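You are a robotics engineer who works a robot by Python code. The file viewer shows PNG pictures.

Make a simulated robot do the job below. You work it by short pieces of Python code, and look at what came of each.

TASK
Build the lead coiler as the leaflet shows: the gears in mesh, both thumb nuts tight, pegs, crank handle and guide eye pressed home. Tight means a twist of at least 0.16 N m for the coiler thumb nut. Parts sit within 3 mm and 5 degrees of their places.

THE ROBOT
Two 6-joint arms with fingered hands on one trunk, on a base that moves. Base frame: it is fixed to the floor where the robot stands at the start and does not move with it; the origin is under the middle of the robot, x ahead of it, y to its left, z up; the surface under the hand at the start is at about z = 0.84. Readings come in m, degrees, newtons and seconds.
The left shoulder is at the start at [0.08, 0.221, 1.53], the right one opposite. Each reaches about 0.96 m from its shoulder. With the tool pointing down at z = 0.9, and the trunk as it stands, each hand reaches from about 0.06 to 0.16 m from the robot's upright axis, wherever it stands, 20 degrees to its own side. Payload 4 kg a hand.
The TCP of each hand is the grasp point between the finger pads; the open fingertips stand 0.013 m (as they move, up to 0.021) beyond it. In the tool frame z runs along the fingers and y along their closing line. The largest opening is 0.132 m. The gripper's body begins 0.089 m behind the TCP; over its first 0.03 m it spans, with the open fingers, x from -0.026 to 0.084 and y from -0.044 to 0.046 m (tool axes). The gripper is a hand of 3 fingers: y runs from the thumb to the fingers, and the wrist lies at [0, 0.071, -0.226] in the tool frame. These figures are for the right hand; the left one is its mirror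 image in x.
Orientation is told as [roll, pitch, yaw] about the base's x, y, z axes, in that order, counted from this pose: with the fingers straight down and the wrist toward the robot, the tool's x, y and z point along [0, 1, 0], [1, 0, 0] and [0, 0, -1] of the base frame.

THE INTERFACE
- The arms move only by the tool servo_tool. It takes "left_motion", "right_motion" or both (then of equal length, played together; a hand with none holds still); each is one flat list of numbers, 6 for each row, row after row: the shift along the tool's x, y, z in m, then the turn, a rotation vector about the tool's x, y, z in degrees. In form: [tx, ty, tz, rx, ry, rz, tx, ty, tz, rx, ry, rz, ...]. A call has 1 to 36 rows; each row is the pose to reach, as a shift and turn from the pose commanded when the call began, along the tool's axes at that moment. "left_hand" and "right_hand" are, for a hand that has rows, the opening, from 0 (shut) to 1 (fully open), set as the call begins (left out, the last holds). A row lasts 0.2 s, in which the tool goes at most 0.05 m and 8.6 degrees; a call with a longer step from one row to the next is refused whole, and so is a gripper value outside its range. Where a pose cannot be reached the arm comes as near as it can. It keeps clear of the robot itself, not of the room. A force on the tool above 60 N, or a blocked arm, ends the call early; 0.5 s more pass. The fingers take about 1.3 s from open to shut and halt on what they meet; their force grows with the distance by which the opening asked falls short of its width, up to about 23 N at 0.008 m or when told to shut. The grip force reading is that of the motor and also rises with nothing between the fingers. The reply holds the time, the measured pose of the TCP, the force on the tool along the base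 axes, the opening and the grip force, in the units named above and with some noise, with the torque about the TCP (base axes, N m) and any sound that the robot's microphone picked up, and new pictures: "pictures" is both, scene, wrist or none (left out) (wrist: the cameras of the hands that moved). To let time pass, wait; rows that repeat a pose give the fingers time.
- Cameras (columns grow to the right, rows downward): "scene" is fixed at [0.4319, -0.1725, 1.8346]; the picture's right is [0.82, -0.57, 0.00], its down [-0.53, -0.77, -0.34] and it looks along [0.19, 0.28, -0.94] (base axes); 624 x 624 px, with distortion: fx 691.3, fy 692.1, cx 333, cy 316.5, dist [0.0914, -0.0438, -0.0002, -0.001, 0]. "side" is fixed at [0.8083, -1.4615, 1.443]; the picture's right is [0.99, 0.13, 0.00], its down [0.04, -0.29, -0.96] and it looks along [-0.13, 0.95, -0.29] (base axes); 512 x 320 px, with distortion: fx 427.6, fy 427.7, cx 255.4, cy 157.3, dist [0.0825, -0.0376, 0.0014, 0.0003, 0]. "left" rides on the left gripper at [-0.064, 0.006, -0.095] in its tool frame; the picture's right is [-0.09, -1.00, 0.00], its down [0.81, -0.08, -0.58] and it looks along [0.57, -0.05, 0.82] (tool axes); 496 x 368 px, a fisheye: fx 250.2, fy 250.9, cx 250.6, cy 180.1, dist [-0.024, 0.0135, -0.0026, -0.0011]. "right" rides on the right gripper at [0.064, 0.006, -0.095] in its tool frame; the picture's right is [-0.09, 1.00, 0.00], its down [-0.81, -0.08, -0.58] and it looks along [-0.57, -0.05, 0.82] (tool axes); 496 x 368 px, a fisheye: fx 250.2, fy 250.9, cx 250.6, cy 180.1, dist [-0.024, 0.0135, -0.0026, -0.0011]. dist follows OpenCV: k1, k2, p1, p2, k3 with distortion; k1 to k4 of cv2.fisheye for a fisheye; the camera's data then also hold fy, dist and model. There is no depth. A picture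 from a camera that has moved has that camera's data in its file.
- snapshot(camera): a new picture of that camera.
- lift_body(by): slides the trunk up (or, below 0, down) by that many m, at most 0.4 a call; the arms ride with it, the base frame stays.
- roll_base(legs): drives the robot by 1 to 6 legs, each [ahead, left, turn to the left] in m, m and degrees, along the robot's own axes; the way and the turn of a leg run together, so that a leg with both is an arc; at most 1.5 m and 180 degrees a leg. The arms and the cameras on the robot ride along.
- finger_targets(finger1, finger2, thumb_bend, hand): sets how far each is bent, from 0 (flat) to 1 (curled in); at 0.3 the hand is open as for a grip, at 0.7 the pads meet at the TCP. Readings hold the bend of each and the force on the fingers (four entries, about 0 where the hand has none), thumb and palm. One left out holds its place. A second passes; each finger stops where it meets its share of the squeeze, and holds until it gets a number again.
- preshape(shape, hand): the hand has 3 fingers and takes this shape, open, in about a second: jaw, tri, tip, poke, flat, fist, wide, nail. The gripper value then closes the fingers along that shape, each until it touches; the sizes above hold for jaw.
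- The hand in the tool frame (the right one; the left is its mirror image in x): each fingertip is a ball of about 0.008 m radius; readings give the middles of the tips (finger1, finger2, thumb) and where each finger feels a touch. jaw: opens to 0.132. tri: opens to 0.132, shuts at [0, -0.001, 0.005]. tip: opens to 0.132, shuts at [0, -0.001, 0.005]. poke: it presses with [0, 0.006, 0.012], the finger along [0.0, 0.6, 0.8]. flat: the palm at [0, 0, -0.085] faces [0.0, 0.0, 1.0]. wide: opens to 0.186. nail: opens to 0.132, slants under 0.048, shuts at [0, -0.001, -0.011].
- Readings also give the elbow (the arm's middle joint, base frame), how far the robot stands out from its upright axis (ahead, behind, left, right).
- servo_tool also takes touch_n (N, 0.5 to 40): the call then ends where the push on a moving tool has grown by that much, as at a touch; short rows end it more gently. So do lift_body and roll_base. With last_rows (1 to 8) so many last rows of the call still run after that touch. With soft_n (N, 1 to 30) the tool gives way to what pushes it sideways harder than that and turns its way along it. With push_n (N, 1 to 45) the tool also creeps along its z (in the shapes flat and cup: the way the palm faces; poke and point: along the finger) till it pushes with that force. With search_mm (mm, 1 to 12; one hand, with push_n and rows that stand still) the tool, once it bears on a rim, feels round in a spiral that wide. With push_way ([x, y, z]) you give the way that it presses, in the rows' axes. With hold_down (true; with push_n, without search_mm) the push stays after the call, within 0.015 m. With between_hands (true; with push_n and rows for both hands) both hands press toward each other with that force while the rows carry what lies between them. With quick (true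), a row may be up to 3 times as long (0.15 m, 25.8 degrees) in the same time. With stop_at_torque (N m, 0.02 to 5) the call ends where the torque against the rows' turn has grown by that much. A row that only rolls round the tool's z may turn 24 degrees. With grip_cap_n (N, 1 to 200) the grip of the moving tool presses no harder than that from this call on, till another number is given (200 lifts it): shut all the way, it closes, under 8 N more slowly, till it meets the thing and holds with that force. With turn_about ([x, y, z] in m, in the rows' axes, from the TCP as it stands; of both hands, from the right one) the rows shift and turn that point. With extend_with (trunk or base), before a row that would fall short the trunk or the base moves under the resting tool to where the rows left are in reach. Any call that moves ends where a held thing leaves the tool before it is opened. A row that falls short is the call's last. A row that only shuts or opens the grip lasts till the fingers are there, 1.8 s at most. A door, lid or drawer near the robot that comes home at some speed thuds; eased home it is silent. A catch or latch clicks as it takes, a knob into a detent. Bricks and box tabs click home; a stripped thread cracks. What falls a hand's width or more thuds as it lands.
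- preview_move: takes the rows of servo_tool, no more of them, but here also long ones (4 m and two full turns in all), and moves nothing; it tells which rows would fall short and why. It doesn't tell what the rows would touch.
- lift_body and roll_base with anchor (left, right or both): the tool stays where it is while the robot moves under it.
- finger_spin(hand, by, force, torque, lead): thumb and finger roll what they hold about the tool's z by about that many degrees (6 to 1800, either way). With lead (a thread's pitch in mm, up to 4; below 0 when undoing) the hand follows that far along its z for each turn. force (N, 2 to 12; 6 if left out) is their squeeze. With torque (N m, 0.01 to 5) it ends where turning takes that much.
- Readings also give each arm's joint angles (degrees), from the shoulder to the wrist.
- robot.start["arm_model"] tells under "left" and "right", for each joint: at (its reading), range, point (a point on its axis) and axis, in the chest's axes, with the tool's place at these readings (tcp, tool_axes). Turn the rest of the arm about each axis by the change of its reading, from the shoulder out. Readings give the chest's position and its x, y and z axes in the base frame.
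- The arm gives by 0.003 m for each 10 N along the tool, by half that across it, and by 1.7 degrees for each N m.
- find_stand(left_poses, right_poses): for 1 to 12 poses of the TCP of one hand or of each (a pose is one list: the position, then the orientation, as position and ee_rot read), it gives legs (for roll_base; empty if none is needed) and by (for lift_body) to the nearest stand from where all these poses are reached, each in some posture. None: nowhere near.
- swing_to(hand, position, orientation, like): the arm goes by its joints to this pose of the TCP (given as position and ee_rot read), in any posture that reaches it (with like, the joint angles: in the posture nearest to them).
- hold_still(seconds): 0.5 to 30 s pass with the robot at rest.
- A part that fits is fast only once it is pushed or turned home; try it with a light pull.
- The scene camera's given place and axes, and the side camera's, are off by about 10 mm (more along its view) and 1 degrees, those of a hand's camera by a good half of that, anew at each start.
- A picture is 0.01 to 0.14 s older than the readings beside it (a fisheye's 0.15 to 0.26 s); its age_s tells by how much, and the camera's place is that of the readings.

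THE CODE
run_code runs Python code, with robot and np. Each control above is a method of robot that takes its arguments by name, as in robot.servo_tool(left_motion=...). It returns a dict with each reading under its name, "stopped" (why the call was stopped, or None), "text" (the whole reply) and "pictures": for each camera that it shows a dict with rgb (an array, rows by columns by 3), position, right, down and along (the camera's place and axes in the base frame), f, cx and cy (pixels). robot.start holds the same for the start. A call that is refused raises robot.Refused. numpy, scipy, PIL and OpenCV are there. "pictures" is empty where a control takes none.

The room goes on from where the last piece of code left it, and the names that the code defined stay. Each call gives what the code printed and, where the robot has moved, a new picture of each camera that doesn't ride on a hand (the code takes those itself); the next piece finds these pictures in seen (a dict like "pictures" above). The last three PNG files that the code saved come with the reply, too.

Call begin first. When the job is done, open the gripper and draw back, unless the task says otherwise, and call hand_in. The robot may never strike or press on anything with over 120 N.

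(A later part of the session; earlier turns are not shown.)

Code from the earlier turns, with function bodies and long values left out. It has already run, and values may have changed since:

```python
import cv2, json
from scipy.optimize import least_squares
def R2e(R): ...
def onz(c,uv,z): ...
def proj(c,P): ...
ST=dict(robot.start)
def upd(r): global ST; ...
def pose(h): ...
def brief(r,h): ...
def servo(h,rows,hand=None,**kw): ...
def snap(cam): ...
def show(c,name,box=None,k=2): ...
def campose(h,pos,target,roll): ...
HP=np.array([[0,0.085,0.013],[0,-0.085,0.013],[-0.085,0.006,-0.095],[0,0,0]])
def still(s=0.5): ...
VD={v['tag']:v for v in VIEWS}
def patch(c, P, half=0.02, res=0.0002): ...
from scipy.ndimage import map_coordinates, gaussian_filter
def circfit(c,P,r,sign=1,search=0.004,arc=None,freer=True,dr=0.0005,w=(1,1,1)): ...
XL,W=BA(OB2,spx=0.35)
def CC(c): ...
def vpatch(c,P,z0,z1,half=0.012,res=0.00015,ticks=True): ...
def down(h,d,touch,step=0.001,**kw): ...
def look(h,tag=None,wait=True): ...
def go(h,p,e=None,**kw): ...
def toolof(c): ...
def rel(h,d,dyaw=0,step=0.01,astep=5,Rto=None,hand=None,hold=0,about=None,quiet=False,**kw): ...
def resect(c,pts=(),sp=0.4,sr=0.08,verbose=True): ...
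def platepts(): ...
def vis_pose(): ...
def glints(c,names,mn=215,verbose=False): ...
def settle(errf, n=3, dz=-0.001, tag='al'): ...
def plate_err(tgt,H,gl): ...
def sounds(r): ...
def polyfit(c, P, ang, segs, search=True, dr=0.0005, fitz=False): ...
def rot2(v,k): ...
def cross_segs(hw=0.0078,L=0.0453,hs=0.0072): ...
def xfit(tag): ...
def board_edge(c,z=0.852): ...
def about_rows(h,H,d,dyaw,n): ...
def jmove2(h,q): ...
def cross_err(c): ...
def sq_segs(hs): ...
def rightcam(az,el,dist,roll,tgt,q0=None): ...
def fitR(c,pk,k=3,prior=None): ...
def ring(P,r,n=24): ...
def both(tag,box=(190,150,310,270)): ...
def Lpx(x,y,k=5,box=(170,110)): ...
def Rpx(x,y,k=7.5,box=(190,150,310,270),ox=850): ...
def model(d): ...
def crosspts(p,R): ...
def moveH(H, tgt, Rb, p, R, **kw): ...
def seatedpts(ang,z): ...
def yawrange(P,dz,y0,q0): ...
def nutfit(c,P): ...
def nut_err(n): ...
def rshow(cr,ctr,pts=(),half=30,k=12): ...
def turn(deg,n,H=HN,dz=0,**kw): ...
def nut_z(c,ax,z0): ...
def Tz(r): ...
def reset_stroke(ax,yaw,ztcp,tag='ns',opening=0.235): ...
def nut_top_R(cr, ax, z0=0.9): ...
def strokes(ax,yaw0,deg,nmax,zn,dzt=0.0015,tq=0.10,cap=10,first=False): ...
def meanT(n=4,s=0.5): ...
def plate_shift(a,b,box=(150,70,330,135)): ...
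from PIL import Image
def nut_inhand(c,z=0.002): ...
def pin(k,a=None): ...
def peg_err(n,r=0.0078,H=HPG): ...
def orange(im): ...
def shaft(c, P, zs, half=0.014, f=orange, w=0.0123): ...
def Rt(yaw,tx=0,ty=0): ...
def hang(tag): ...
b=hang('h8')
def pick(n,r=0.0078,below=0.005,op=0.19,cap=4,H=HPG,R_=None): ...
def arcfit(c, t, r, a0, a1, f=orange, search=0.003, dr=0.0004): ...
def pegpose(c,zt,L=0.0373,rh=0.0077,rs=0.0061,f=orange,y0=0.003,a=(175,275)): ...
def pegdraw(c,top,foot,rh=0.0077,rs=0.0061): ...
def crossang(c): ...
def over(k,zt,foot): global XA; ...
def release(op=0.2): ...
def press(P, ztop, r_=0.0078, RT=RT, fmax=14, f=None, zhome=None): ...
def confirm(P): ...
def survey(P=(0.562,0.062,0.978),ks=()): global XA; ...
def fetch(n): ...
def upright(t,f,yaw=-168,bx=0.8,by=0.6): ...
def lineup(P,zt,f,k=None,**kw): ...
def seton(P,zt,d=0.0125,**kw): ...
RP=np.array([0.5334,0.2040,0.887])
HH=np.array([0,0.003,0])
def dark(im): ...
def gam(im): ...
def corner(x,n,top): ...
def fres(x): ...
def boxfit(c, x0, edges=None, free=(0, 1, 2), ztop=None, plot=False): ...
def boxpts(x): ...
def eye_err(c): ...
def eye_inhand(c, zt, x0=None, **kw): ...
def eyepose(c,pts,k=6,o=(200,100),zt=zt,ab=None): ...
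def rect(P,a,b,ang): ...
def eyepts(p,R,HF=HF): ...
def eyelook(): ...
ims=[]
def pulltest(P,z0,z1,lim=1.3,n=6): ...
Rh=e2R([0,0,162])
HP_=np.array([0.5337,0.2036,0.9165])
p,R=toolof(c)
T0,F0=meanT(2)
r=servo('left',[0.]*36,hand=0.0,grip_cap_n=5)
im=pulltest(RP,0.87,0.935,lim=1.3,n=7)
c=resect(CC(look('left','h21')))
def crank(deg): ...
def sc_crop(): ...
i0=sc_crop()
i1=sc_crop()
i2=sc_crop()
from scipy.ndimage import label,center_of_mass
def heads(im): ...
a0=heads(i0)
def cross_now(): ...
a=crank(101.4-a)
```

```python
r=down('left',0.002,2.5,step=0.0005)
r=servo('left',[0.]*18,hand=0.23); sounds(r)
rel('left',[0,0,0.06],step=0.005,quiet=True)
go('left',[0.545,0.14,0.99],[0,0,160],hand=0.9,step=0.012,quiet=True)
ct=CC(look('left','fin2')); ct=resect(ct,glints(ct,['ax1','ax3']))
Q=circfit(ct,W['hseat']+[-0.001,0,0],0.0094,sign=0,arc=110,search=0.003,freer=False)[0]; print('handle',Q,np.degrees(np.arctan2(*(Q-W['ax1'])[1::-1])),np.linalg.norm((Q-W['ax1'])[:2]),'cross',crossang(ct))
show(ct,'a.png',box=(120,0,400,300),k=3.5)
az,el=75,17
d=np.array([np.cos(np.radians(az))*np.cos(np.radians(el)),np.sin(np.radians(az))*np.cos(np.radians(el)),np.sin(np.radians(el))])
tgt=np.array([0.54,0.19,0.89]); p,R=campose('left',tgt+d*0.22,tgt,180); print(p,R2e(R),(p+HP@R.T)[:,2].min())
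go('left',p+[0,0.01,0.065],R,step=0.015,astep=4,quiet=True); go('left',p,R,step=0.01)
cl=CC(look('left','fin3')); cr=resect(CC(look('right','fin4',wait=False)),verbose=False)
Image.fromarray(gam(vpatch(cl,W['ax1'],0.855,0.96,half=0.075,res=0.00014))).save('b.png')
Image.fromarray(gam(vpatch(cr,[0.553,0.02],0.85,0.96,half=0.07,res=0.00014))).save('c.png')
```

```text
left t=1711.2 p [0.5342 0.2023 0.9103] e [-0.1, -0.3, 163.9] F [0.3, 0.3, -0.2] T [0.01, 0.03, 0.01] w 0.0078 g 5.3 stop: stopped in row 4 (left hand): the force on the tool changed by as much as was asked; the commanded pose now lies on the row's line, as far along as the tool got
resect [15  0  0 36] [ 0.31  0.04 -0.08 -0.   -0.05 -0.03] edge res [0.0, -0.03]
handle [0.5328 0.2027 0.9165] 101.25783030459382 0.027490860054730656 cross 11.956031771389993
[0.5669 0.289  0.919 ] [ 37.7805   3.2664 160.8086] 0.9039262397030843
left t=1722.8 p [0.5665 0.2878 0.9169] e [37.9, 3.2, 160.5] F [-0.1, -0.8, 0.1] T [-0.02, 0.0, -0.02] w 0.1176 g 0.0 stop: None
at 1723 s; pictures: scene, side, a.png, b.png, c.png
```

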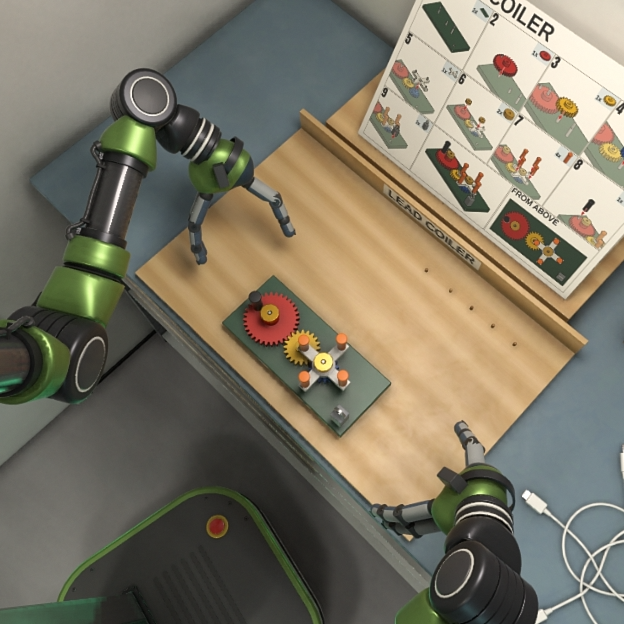

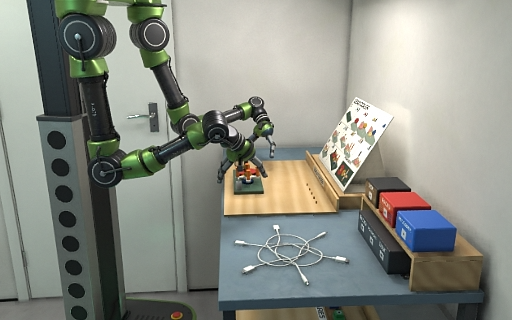

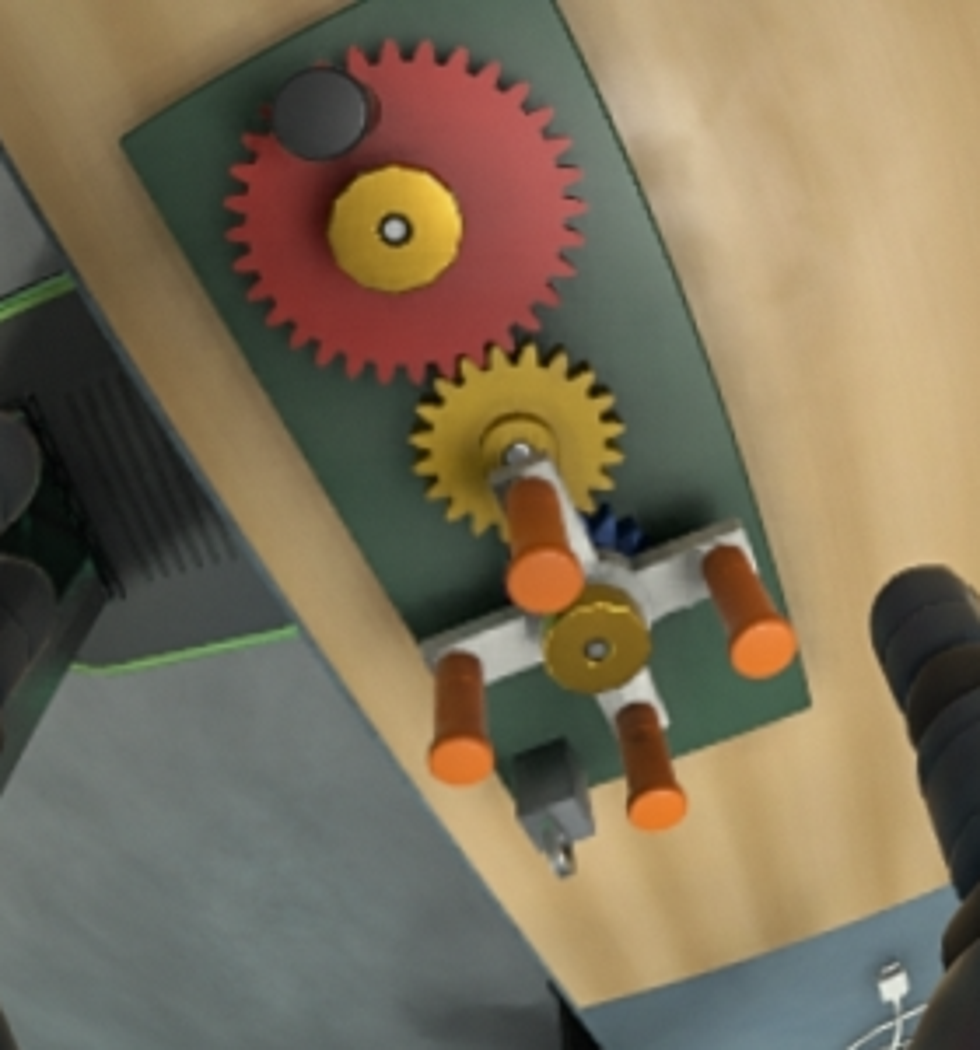

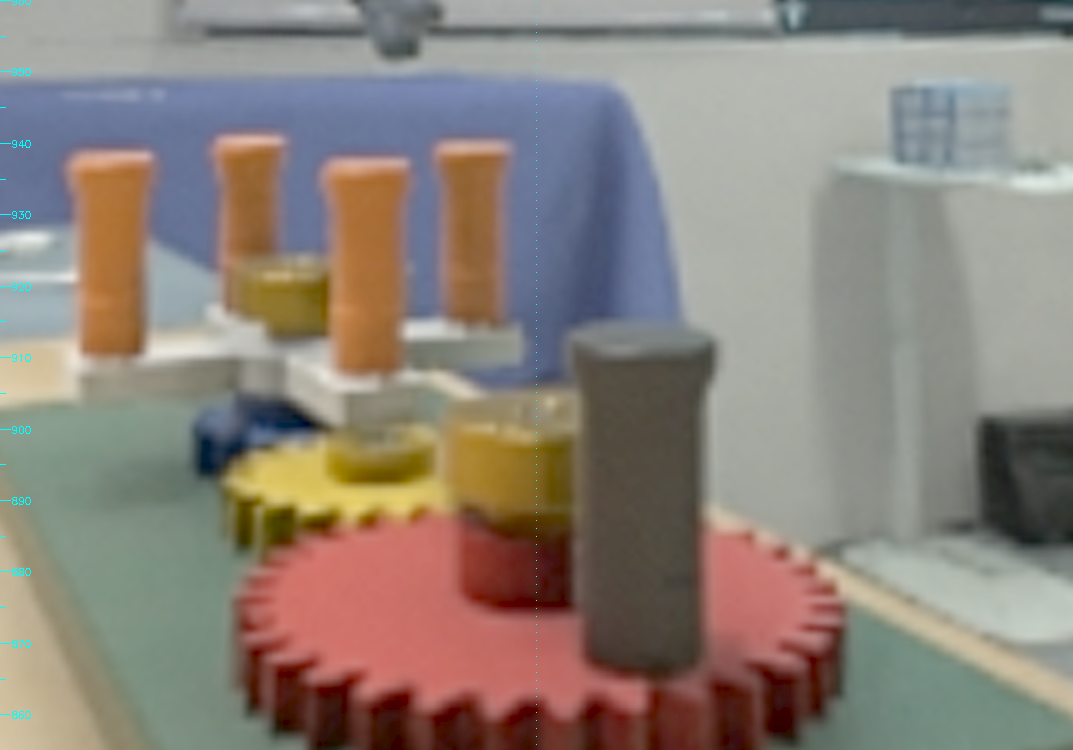

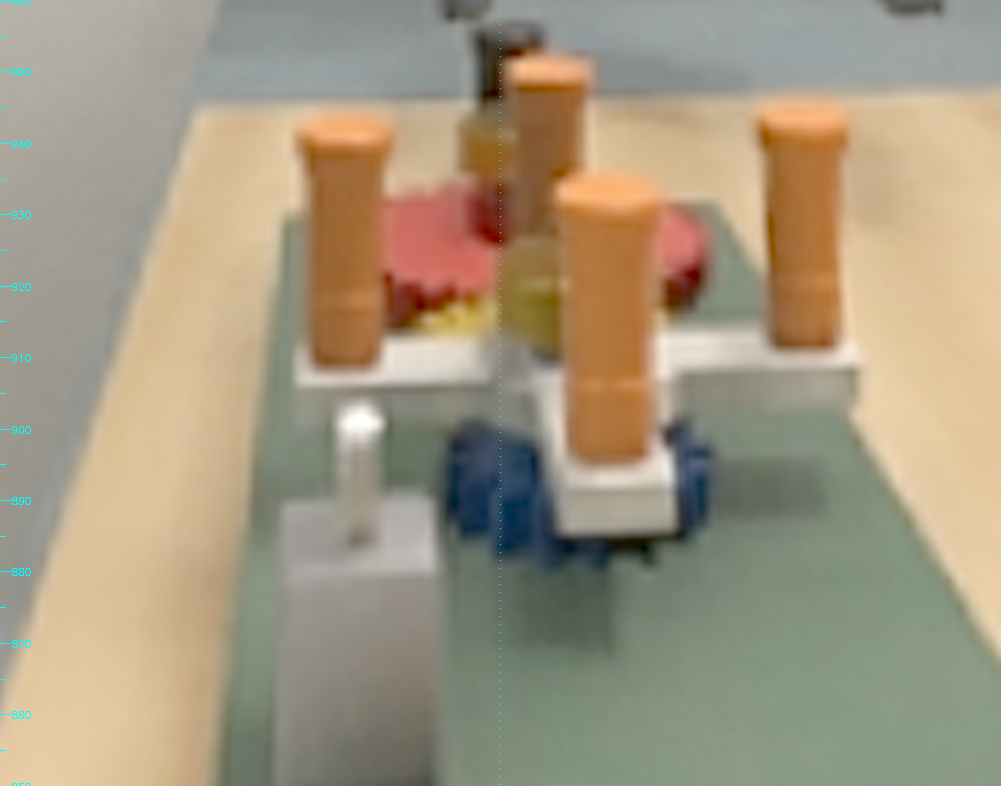

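```python
def facet(c,P):
    th=np.radians(np.arange(0,360,2.)); rs=np.arange(0.0115,0.0165,0.00005); im=c['rgb'].astype(float); g=gaussian_filter((im[...,0]+im[...,1])/2-im[...,2]-1.0*np.abs(im[...,0]-im[...,1]),0.5)
    d=P[:2]-c['position'][:2]; a0=np.arctan2(d[1],d[0]); o=[]
    for t in th:
        if np.cos(t-a0)<-0.1: continue
        uv=proj(c,P+np.c_[rs*np.cos(t),rs*np.sin(t),0*rs]); pr=np.gradient(map_coordinates(g,[uv[:,1],uv[:,0]],order=3)); w=np.clip(-pr,0,None)**4; o.append((t,w@rs/w.sum()))
    o=np.array(o); t=o[:,0]; A=np.c_[np.ones(len(t)),np.cos(t),np.sin(t),np.cos(2*t),np.sin(2*t),np.cos(12*t),np.sin(12*t)]
    s=least_squares(lambda x:(A@x-o[:,1]*1e3),np.r_[13.5,np.zeros(6)],loss='soft_l1',f_scale=0.15).x
    return round(float(np.degrees(np.arctan2(s[6],s[5]))/12),1),round(float(np.hypot(s[5],s[6])),2)
go('left',[0.56,0.30,0.99],[0,0,160],step=0.015,astep=4,quiet=True)
go('left',[0.55,0.075,0.99],[0,0,150],step=0.02,quiet=True); cb_=resect(CC(look('left','fin5')),verbose=False)
PA=np.r_[W['ax1'][:2],0.9025]; PB=np.r_[W['ax3'][:2],0.9085]
for tag in ('nB12','pins2','fin5'): print('B',tag,facet(resect(CC(VD[tag]),verbose=False),PB))
for tag in ('nB12','rp1','rp2','fin2'): print('A',tag,facet(resect(CC(VD[tag]),verbose=False),PA))
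ims=[patch(resect(CC(VD[t]),verbose=False),P,0.017,0.0001) for t,P in(('nB12',PB),('fin5',PB),('rp1',PA),('fin2',PA))]
Image.fromarray(np.hstack(ims)).save('a.png')
go('left',[0.52,0.28,1.08],[0,0,150],hand=1.0,step=0.025)
p,R=pose('right'); go('right',p+np.array([-0.04,-0.10,0.11]),R,step=0.025)
r=still(2.0); sounds(r)
```

```text
B nB12 (-11.7, 0.18)
B pins2 (-14.2, 0.17)
B fin5 (-11.0, 0.04)
code176:6: RuntimeWarning: invalid value encountered in scalar divide
  uv=proj(c,P+np.c_[rs*np.cos(t),rs*np.sin(t),0*rs]); pr=np.gradient(map_coordinates(g,[uv[:,1],uv[:,0]],order=3)); w=np.clip(-pr,0,None)**4; o.append((t,w@rs/w.sum()))
Traceback (most recent call last):
  File "code176", line 14, in <module>
    for tag in ('nB12','rp1','rp2','fin2'): print('A',tag,facet(resect(CC(VD[tag]),verbose=False),PA))
                                                          ~~~~~^^^^^^^^^^^^^^^^^^^^^^^^^^^^^^^^^^^^^^
  File "code176", line 8, in facet
    s=least_squares(lambda x:(A@x-o[:,1]*1e3),np.r_[13.5,np.zeros(6)],loss='soft_l1',f_scale=0.15).x
      ~~~~~~~~~~~~~^^^^^^^^^^^^^^^^^^^^^^^^^^^^^^^^^^^^^^^^^^^^^^^^^^^^^^^^^^^^^^^^^^^^^^^^^^^^^^^
ValueError: Residuals are not finite in the initial point.
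at 1729 s; pictures: scene, side
```

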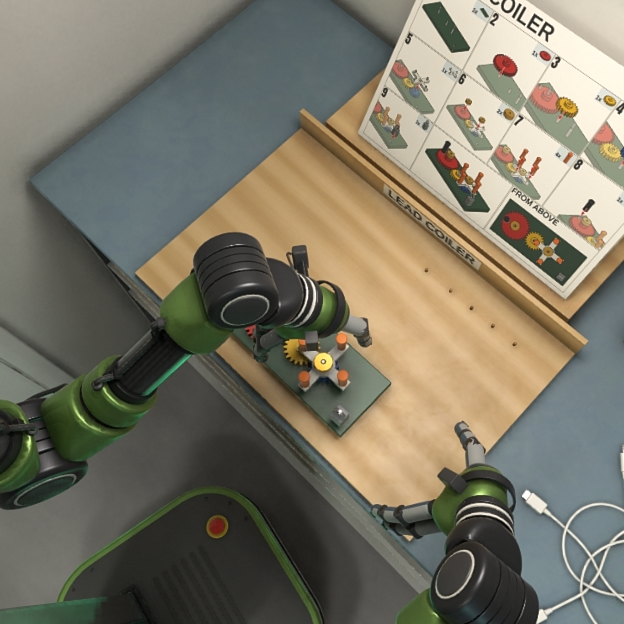

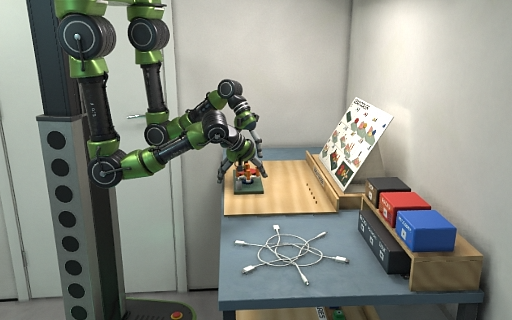

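```python
go('left',[0.5607,0.0649,0.966],[0,0,140],hand=0.5,step=0.01,quiet=True); look('left','fin6')
go('left',[0.52,0.16,0.968],[0,0,160],step=0.012,quiet=True); look('left','fin7')
def F_(t,P):
    try: return facet(resect(CC(VD[t]),verbose=False),P)
    except Exception as e: return None
for tag in ('nB12','pins2','fin6'): print('B',tag,F_(tag,PB))
for tag in ('rp1','rp2','fin2','fin7'): print('A',tag,F_(tag,PA))
ims=[gam(patch(resect(CC(VD[t]),verbose=False),P,0.017,0.000075)) for t,P in(('nB12',PB),('fin6',PB),('rp1',PA),('fin7',PA))]
Image.fromarray(np.vstack([np.hstack(ims[:2]),np.hstack(ims[2:])])).save('a.png')
go('left',[0.52,0.28,1.08],[0,0,150],hand=1.0,step=0.025)
p,R=pose('right'); go('right',p+np.array([-0.04,-0.10,0.11]),R,step=0.025)
r=still(2.0); sounds(r)
```

```text
B nB12 (-11.7, 0.18)
B pins2 (-14.2, 0.17)
B fin6 (-12.7, 0.14)
A rp1 (-12.0, 0.13)
A rp2 (-12.3, 0.15)
A fin2 (-11.3, 0.14)
A fin7 (-11.7, 0.13)
Traceback (most recent call last):
  File "code177", line 10, in <module>
    go('left',[0.52,0.28,1.08],[0,0,150],hand=1.0,step=0.025)
    ~~^^^^^^^^^^^^^^^^^^^^^^^^^^^^^^^^^^^^^^^^^^^^^^^^^^^^^^^
  File "code28", line 9, in go
    chk(h,p,e); r=moveto(h,p,e,**kw)
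    ~~~^^^^^^^
  File "code28", line 7, in chk
    if err>1.5: raise Exception('unreachable %s %s %s'%(s,q,err))
                ^^^^^^^^^^^^^^^^^^^^^^^^^^^^^^^^^^^^^^^^^^^^^^^^^
Exception: unreachable 1.0 [  31.7624    8.9456    0.      134.8376   38.8995 -115.      144.6332] 7.5324357592375915
at 1734 s; pictures: scene, side, a.png
```

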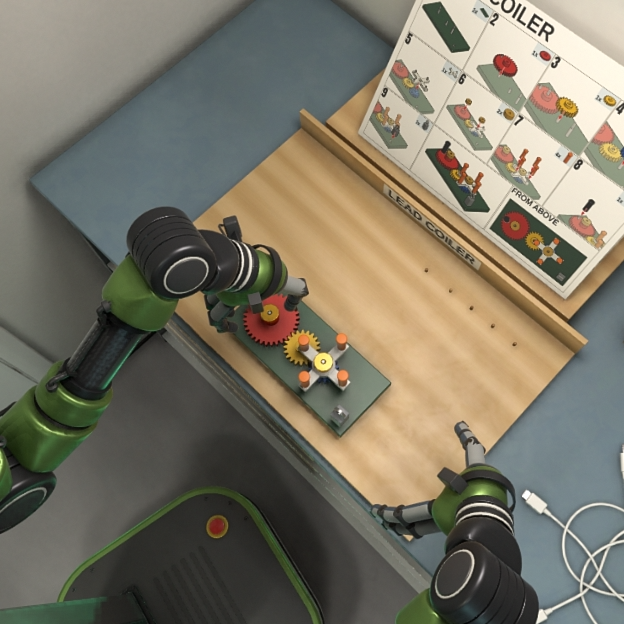

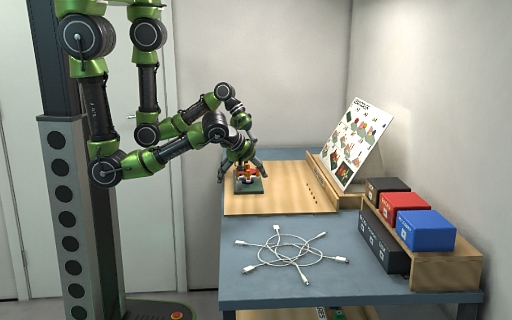

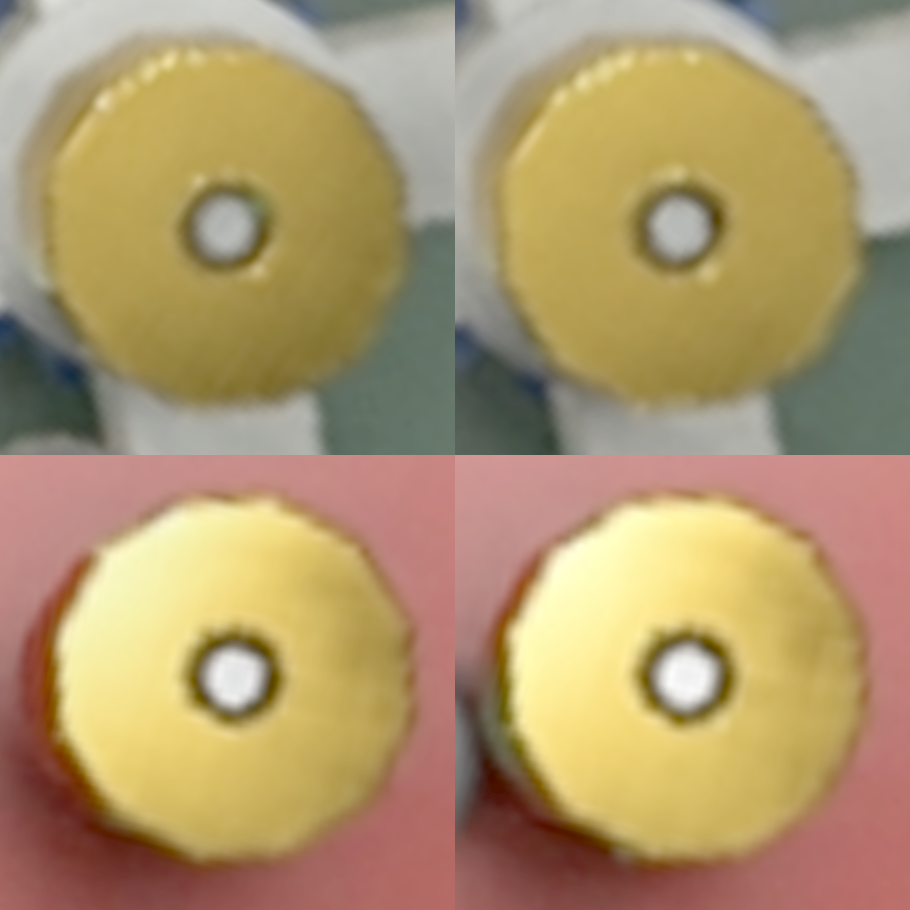

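```python
go('left',[0.53,0.18,1.03],[0,0,160],step=0.02)
go('left',[0.54,0.36,1.04],[10,0,165],hand=1.0,step=0.025)
p,R=pose('right'); go('right',p+np.array([-0.02,-0.10,0.08]),R,step=0.025)
r=still(2.0); sounds(r); print(r['left_mean force'],r['right_mean force'],r['left_width'],r['right_width'])
a=snap('scene'); Image.fromarray(a['rgb']).resize((1248,1248),Image.LANCZOS).save('a.png')
b=snap('side'); b0=robot.start['pictures']['side']['rgb']; Image.fromarray(np.vstack([b0,b['rgb']])).resize((922,1152),Image.LANCZOS).save('b.png')
```

```text
left t=1735.1 p [0.5313 0.1813 1.0295] e [-0.1, -0.1, 160.1] F [-0.3, -0.3, -0.9] T [0.0, 0.01, 0.01] w 0.0662 g 0.1 stop: None
left t=1737.4 p [0.5392 0.36   1.0405] e [10.0, -0.1, 164.7] F [-0.3, -0.4, -0.1] T [0.02, 0.05, -0.01] w 0.1321 g 0.0 stop: None
Traceback (most recent call last):
  File "code178", line 3, in <module>
    p,R=pose('right'); go('right',p+np.array([-0.02,-0.10,0.08]),R,step=0.025)
                       ~~^^^^^^^^^^^^^^^^^^^^^^^^^^^^^^^^^^^^^^^^^^^^^^^^^^^^^
  File "code28", line 9, in go
    chk(h,p,e); r=moveto(h,p,e,**kw)
    ~~~^^^^^^^
  File "code28", line 7, in chk
    if err>1.5: raise Exception('unreachable %s %s %s'%(s,q,err))
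                ^^^^^^^^^^^^^^^^^^^^^^^^^^^^^^^^^^^^^^^^^^^^^^^^^
Exception: unreachable 0.2 [  -3.3722   -2.036     0.      122.9962   28.4609  -78.9037 -172.    ] 5.138494743433234
at 1737 s; pictures: scene, side
```

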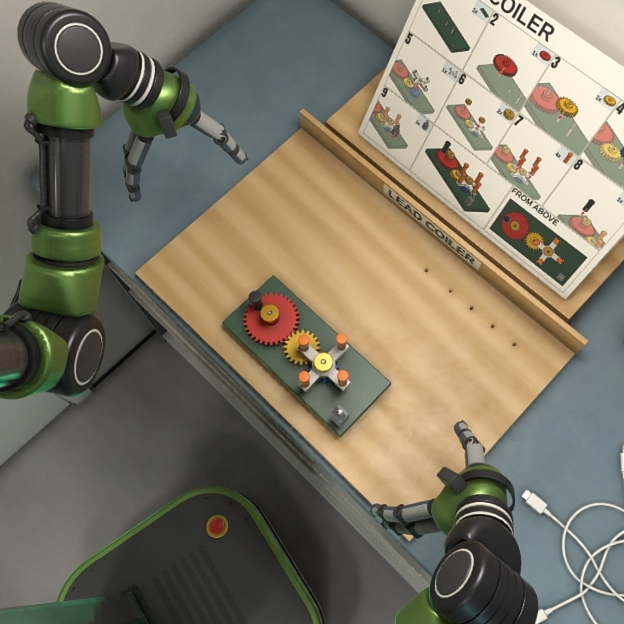

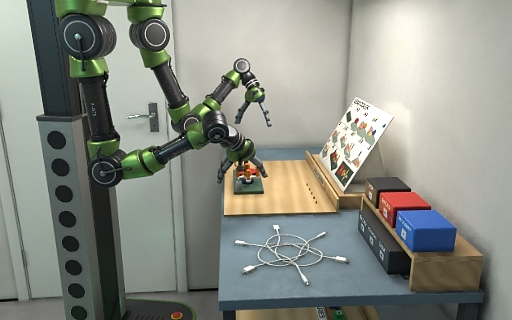

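```python
r=upd(robot.lift_body(by=0.12)); print(r['stopped'],r['left_position'],r['right_position'])
r=still(2.0); sounds(r); print(r['left_mean force'],r['right_mean force'],r['left_width'],r['right_width'])
a=snap('scene'); Image.fromarray(np.hstack([robot.start['pictures']['scene']['rgb'],a['rgb']])).resize((1620,810),Image.LANCZOS).save('a.png')
b=snap('side'); b0=robot.start['pictures']['side']['rgb']; Image.fromarray(np.vstack([b0,b['rgb']])).resize((922,1152),Image.LANCZOS).save('b.png')
```

```text
None [0.5384, 0.3608, 1.1589] [0.5734, -0.1404, 1.0876]
[0.08, -0.06, 0.0] [0.2, -0.08, 0.19] 0.1321 0.132
at 1741 s; pictures: scene, side, a.png, b.png
```

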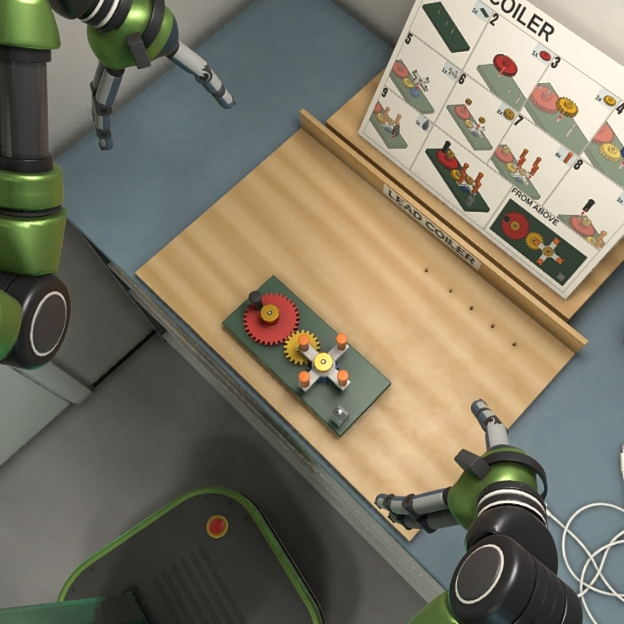

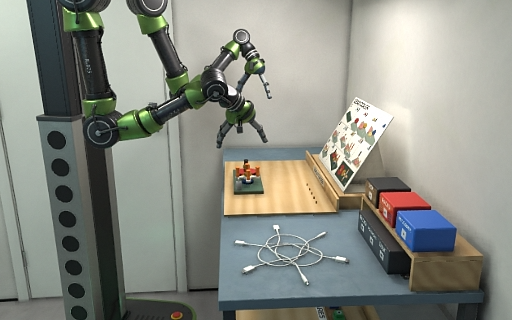

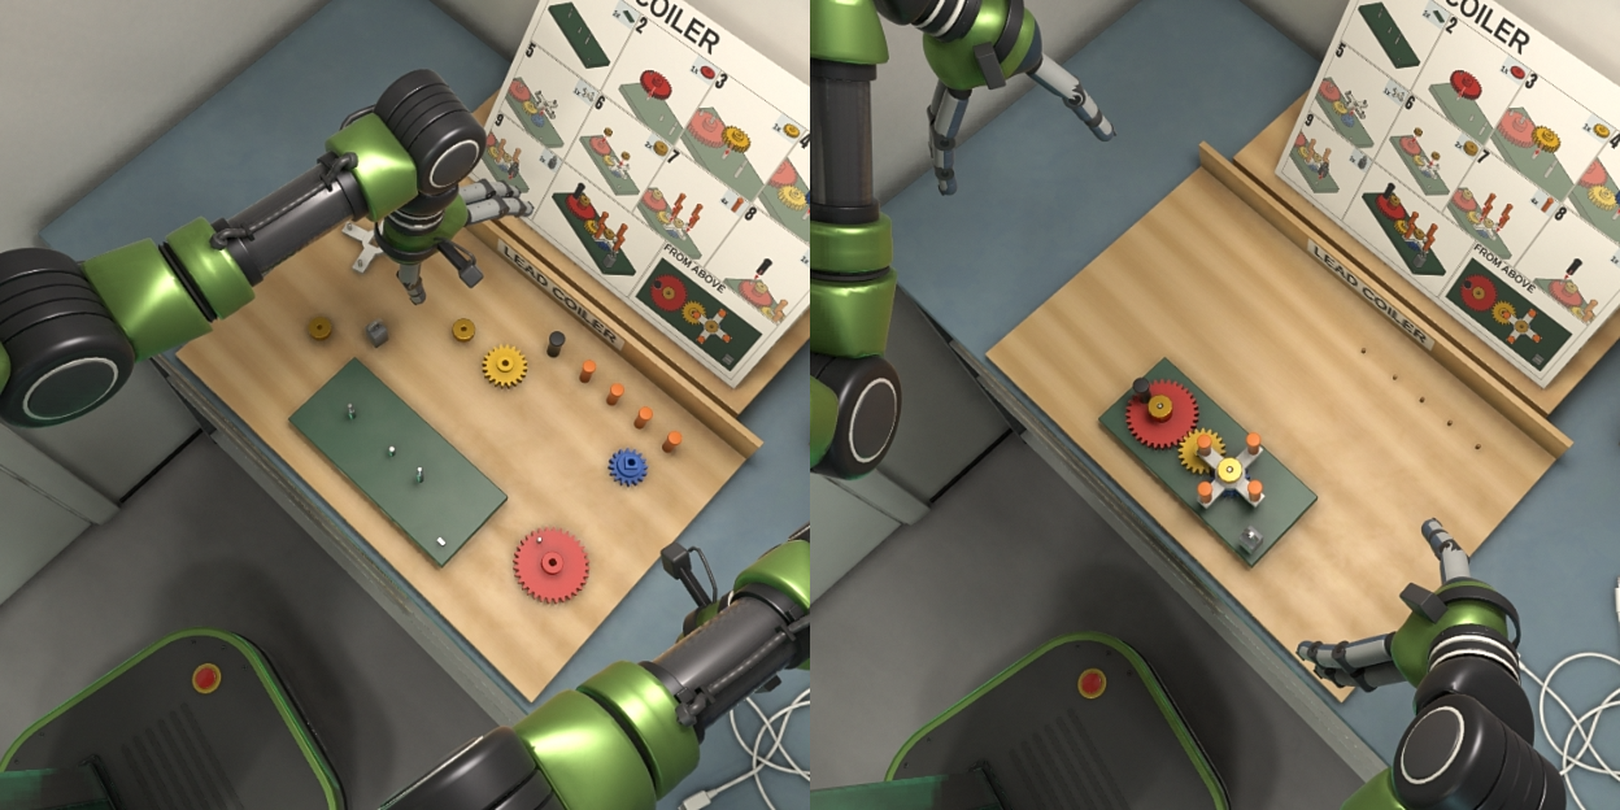

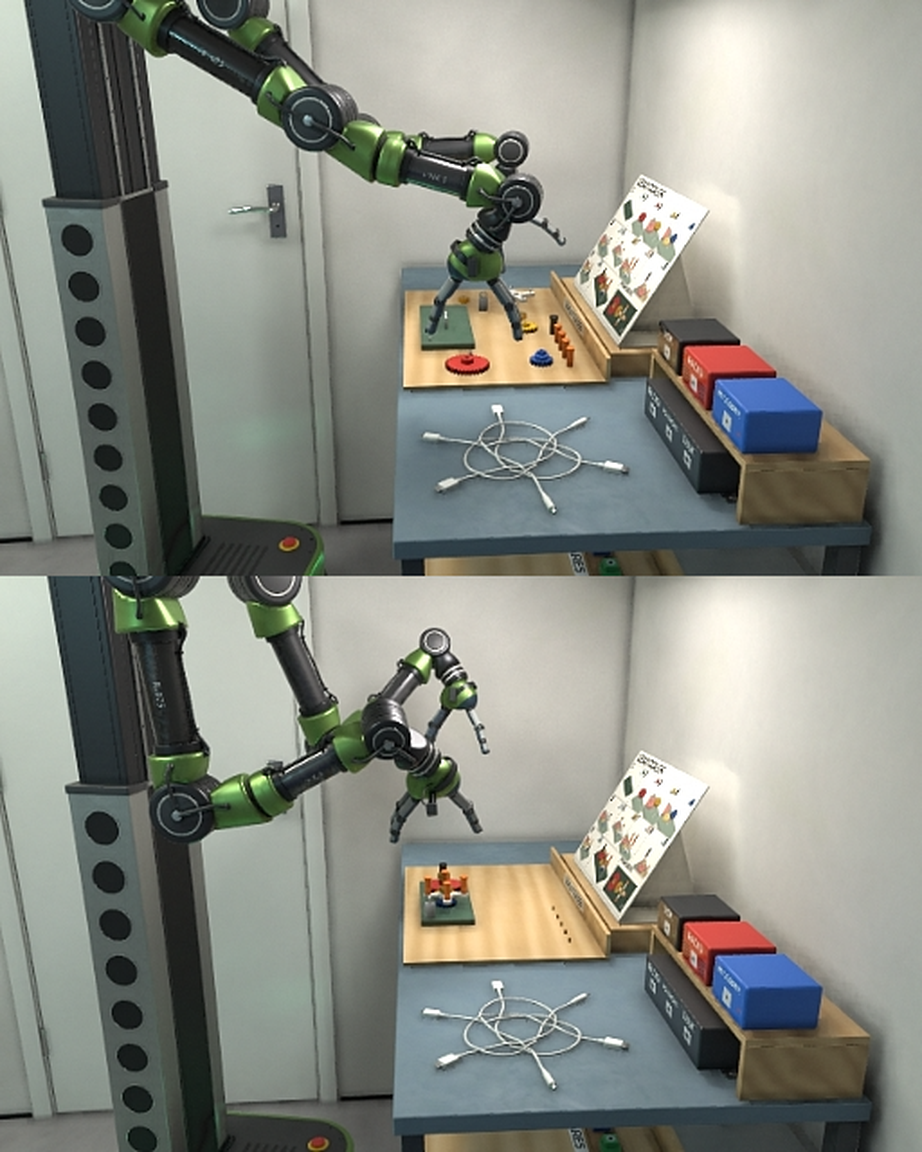

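Request:
hand_in()

```text
Handed in.
```

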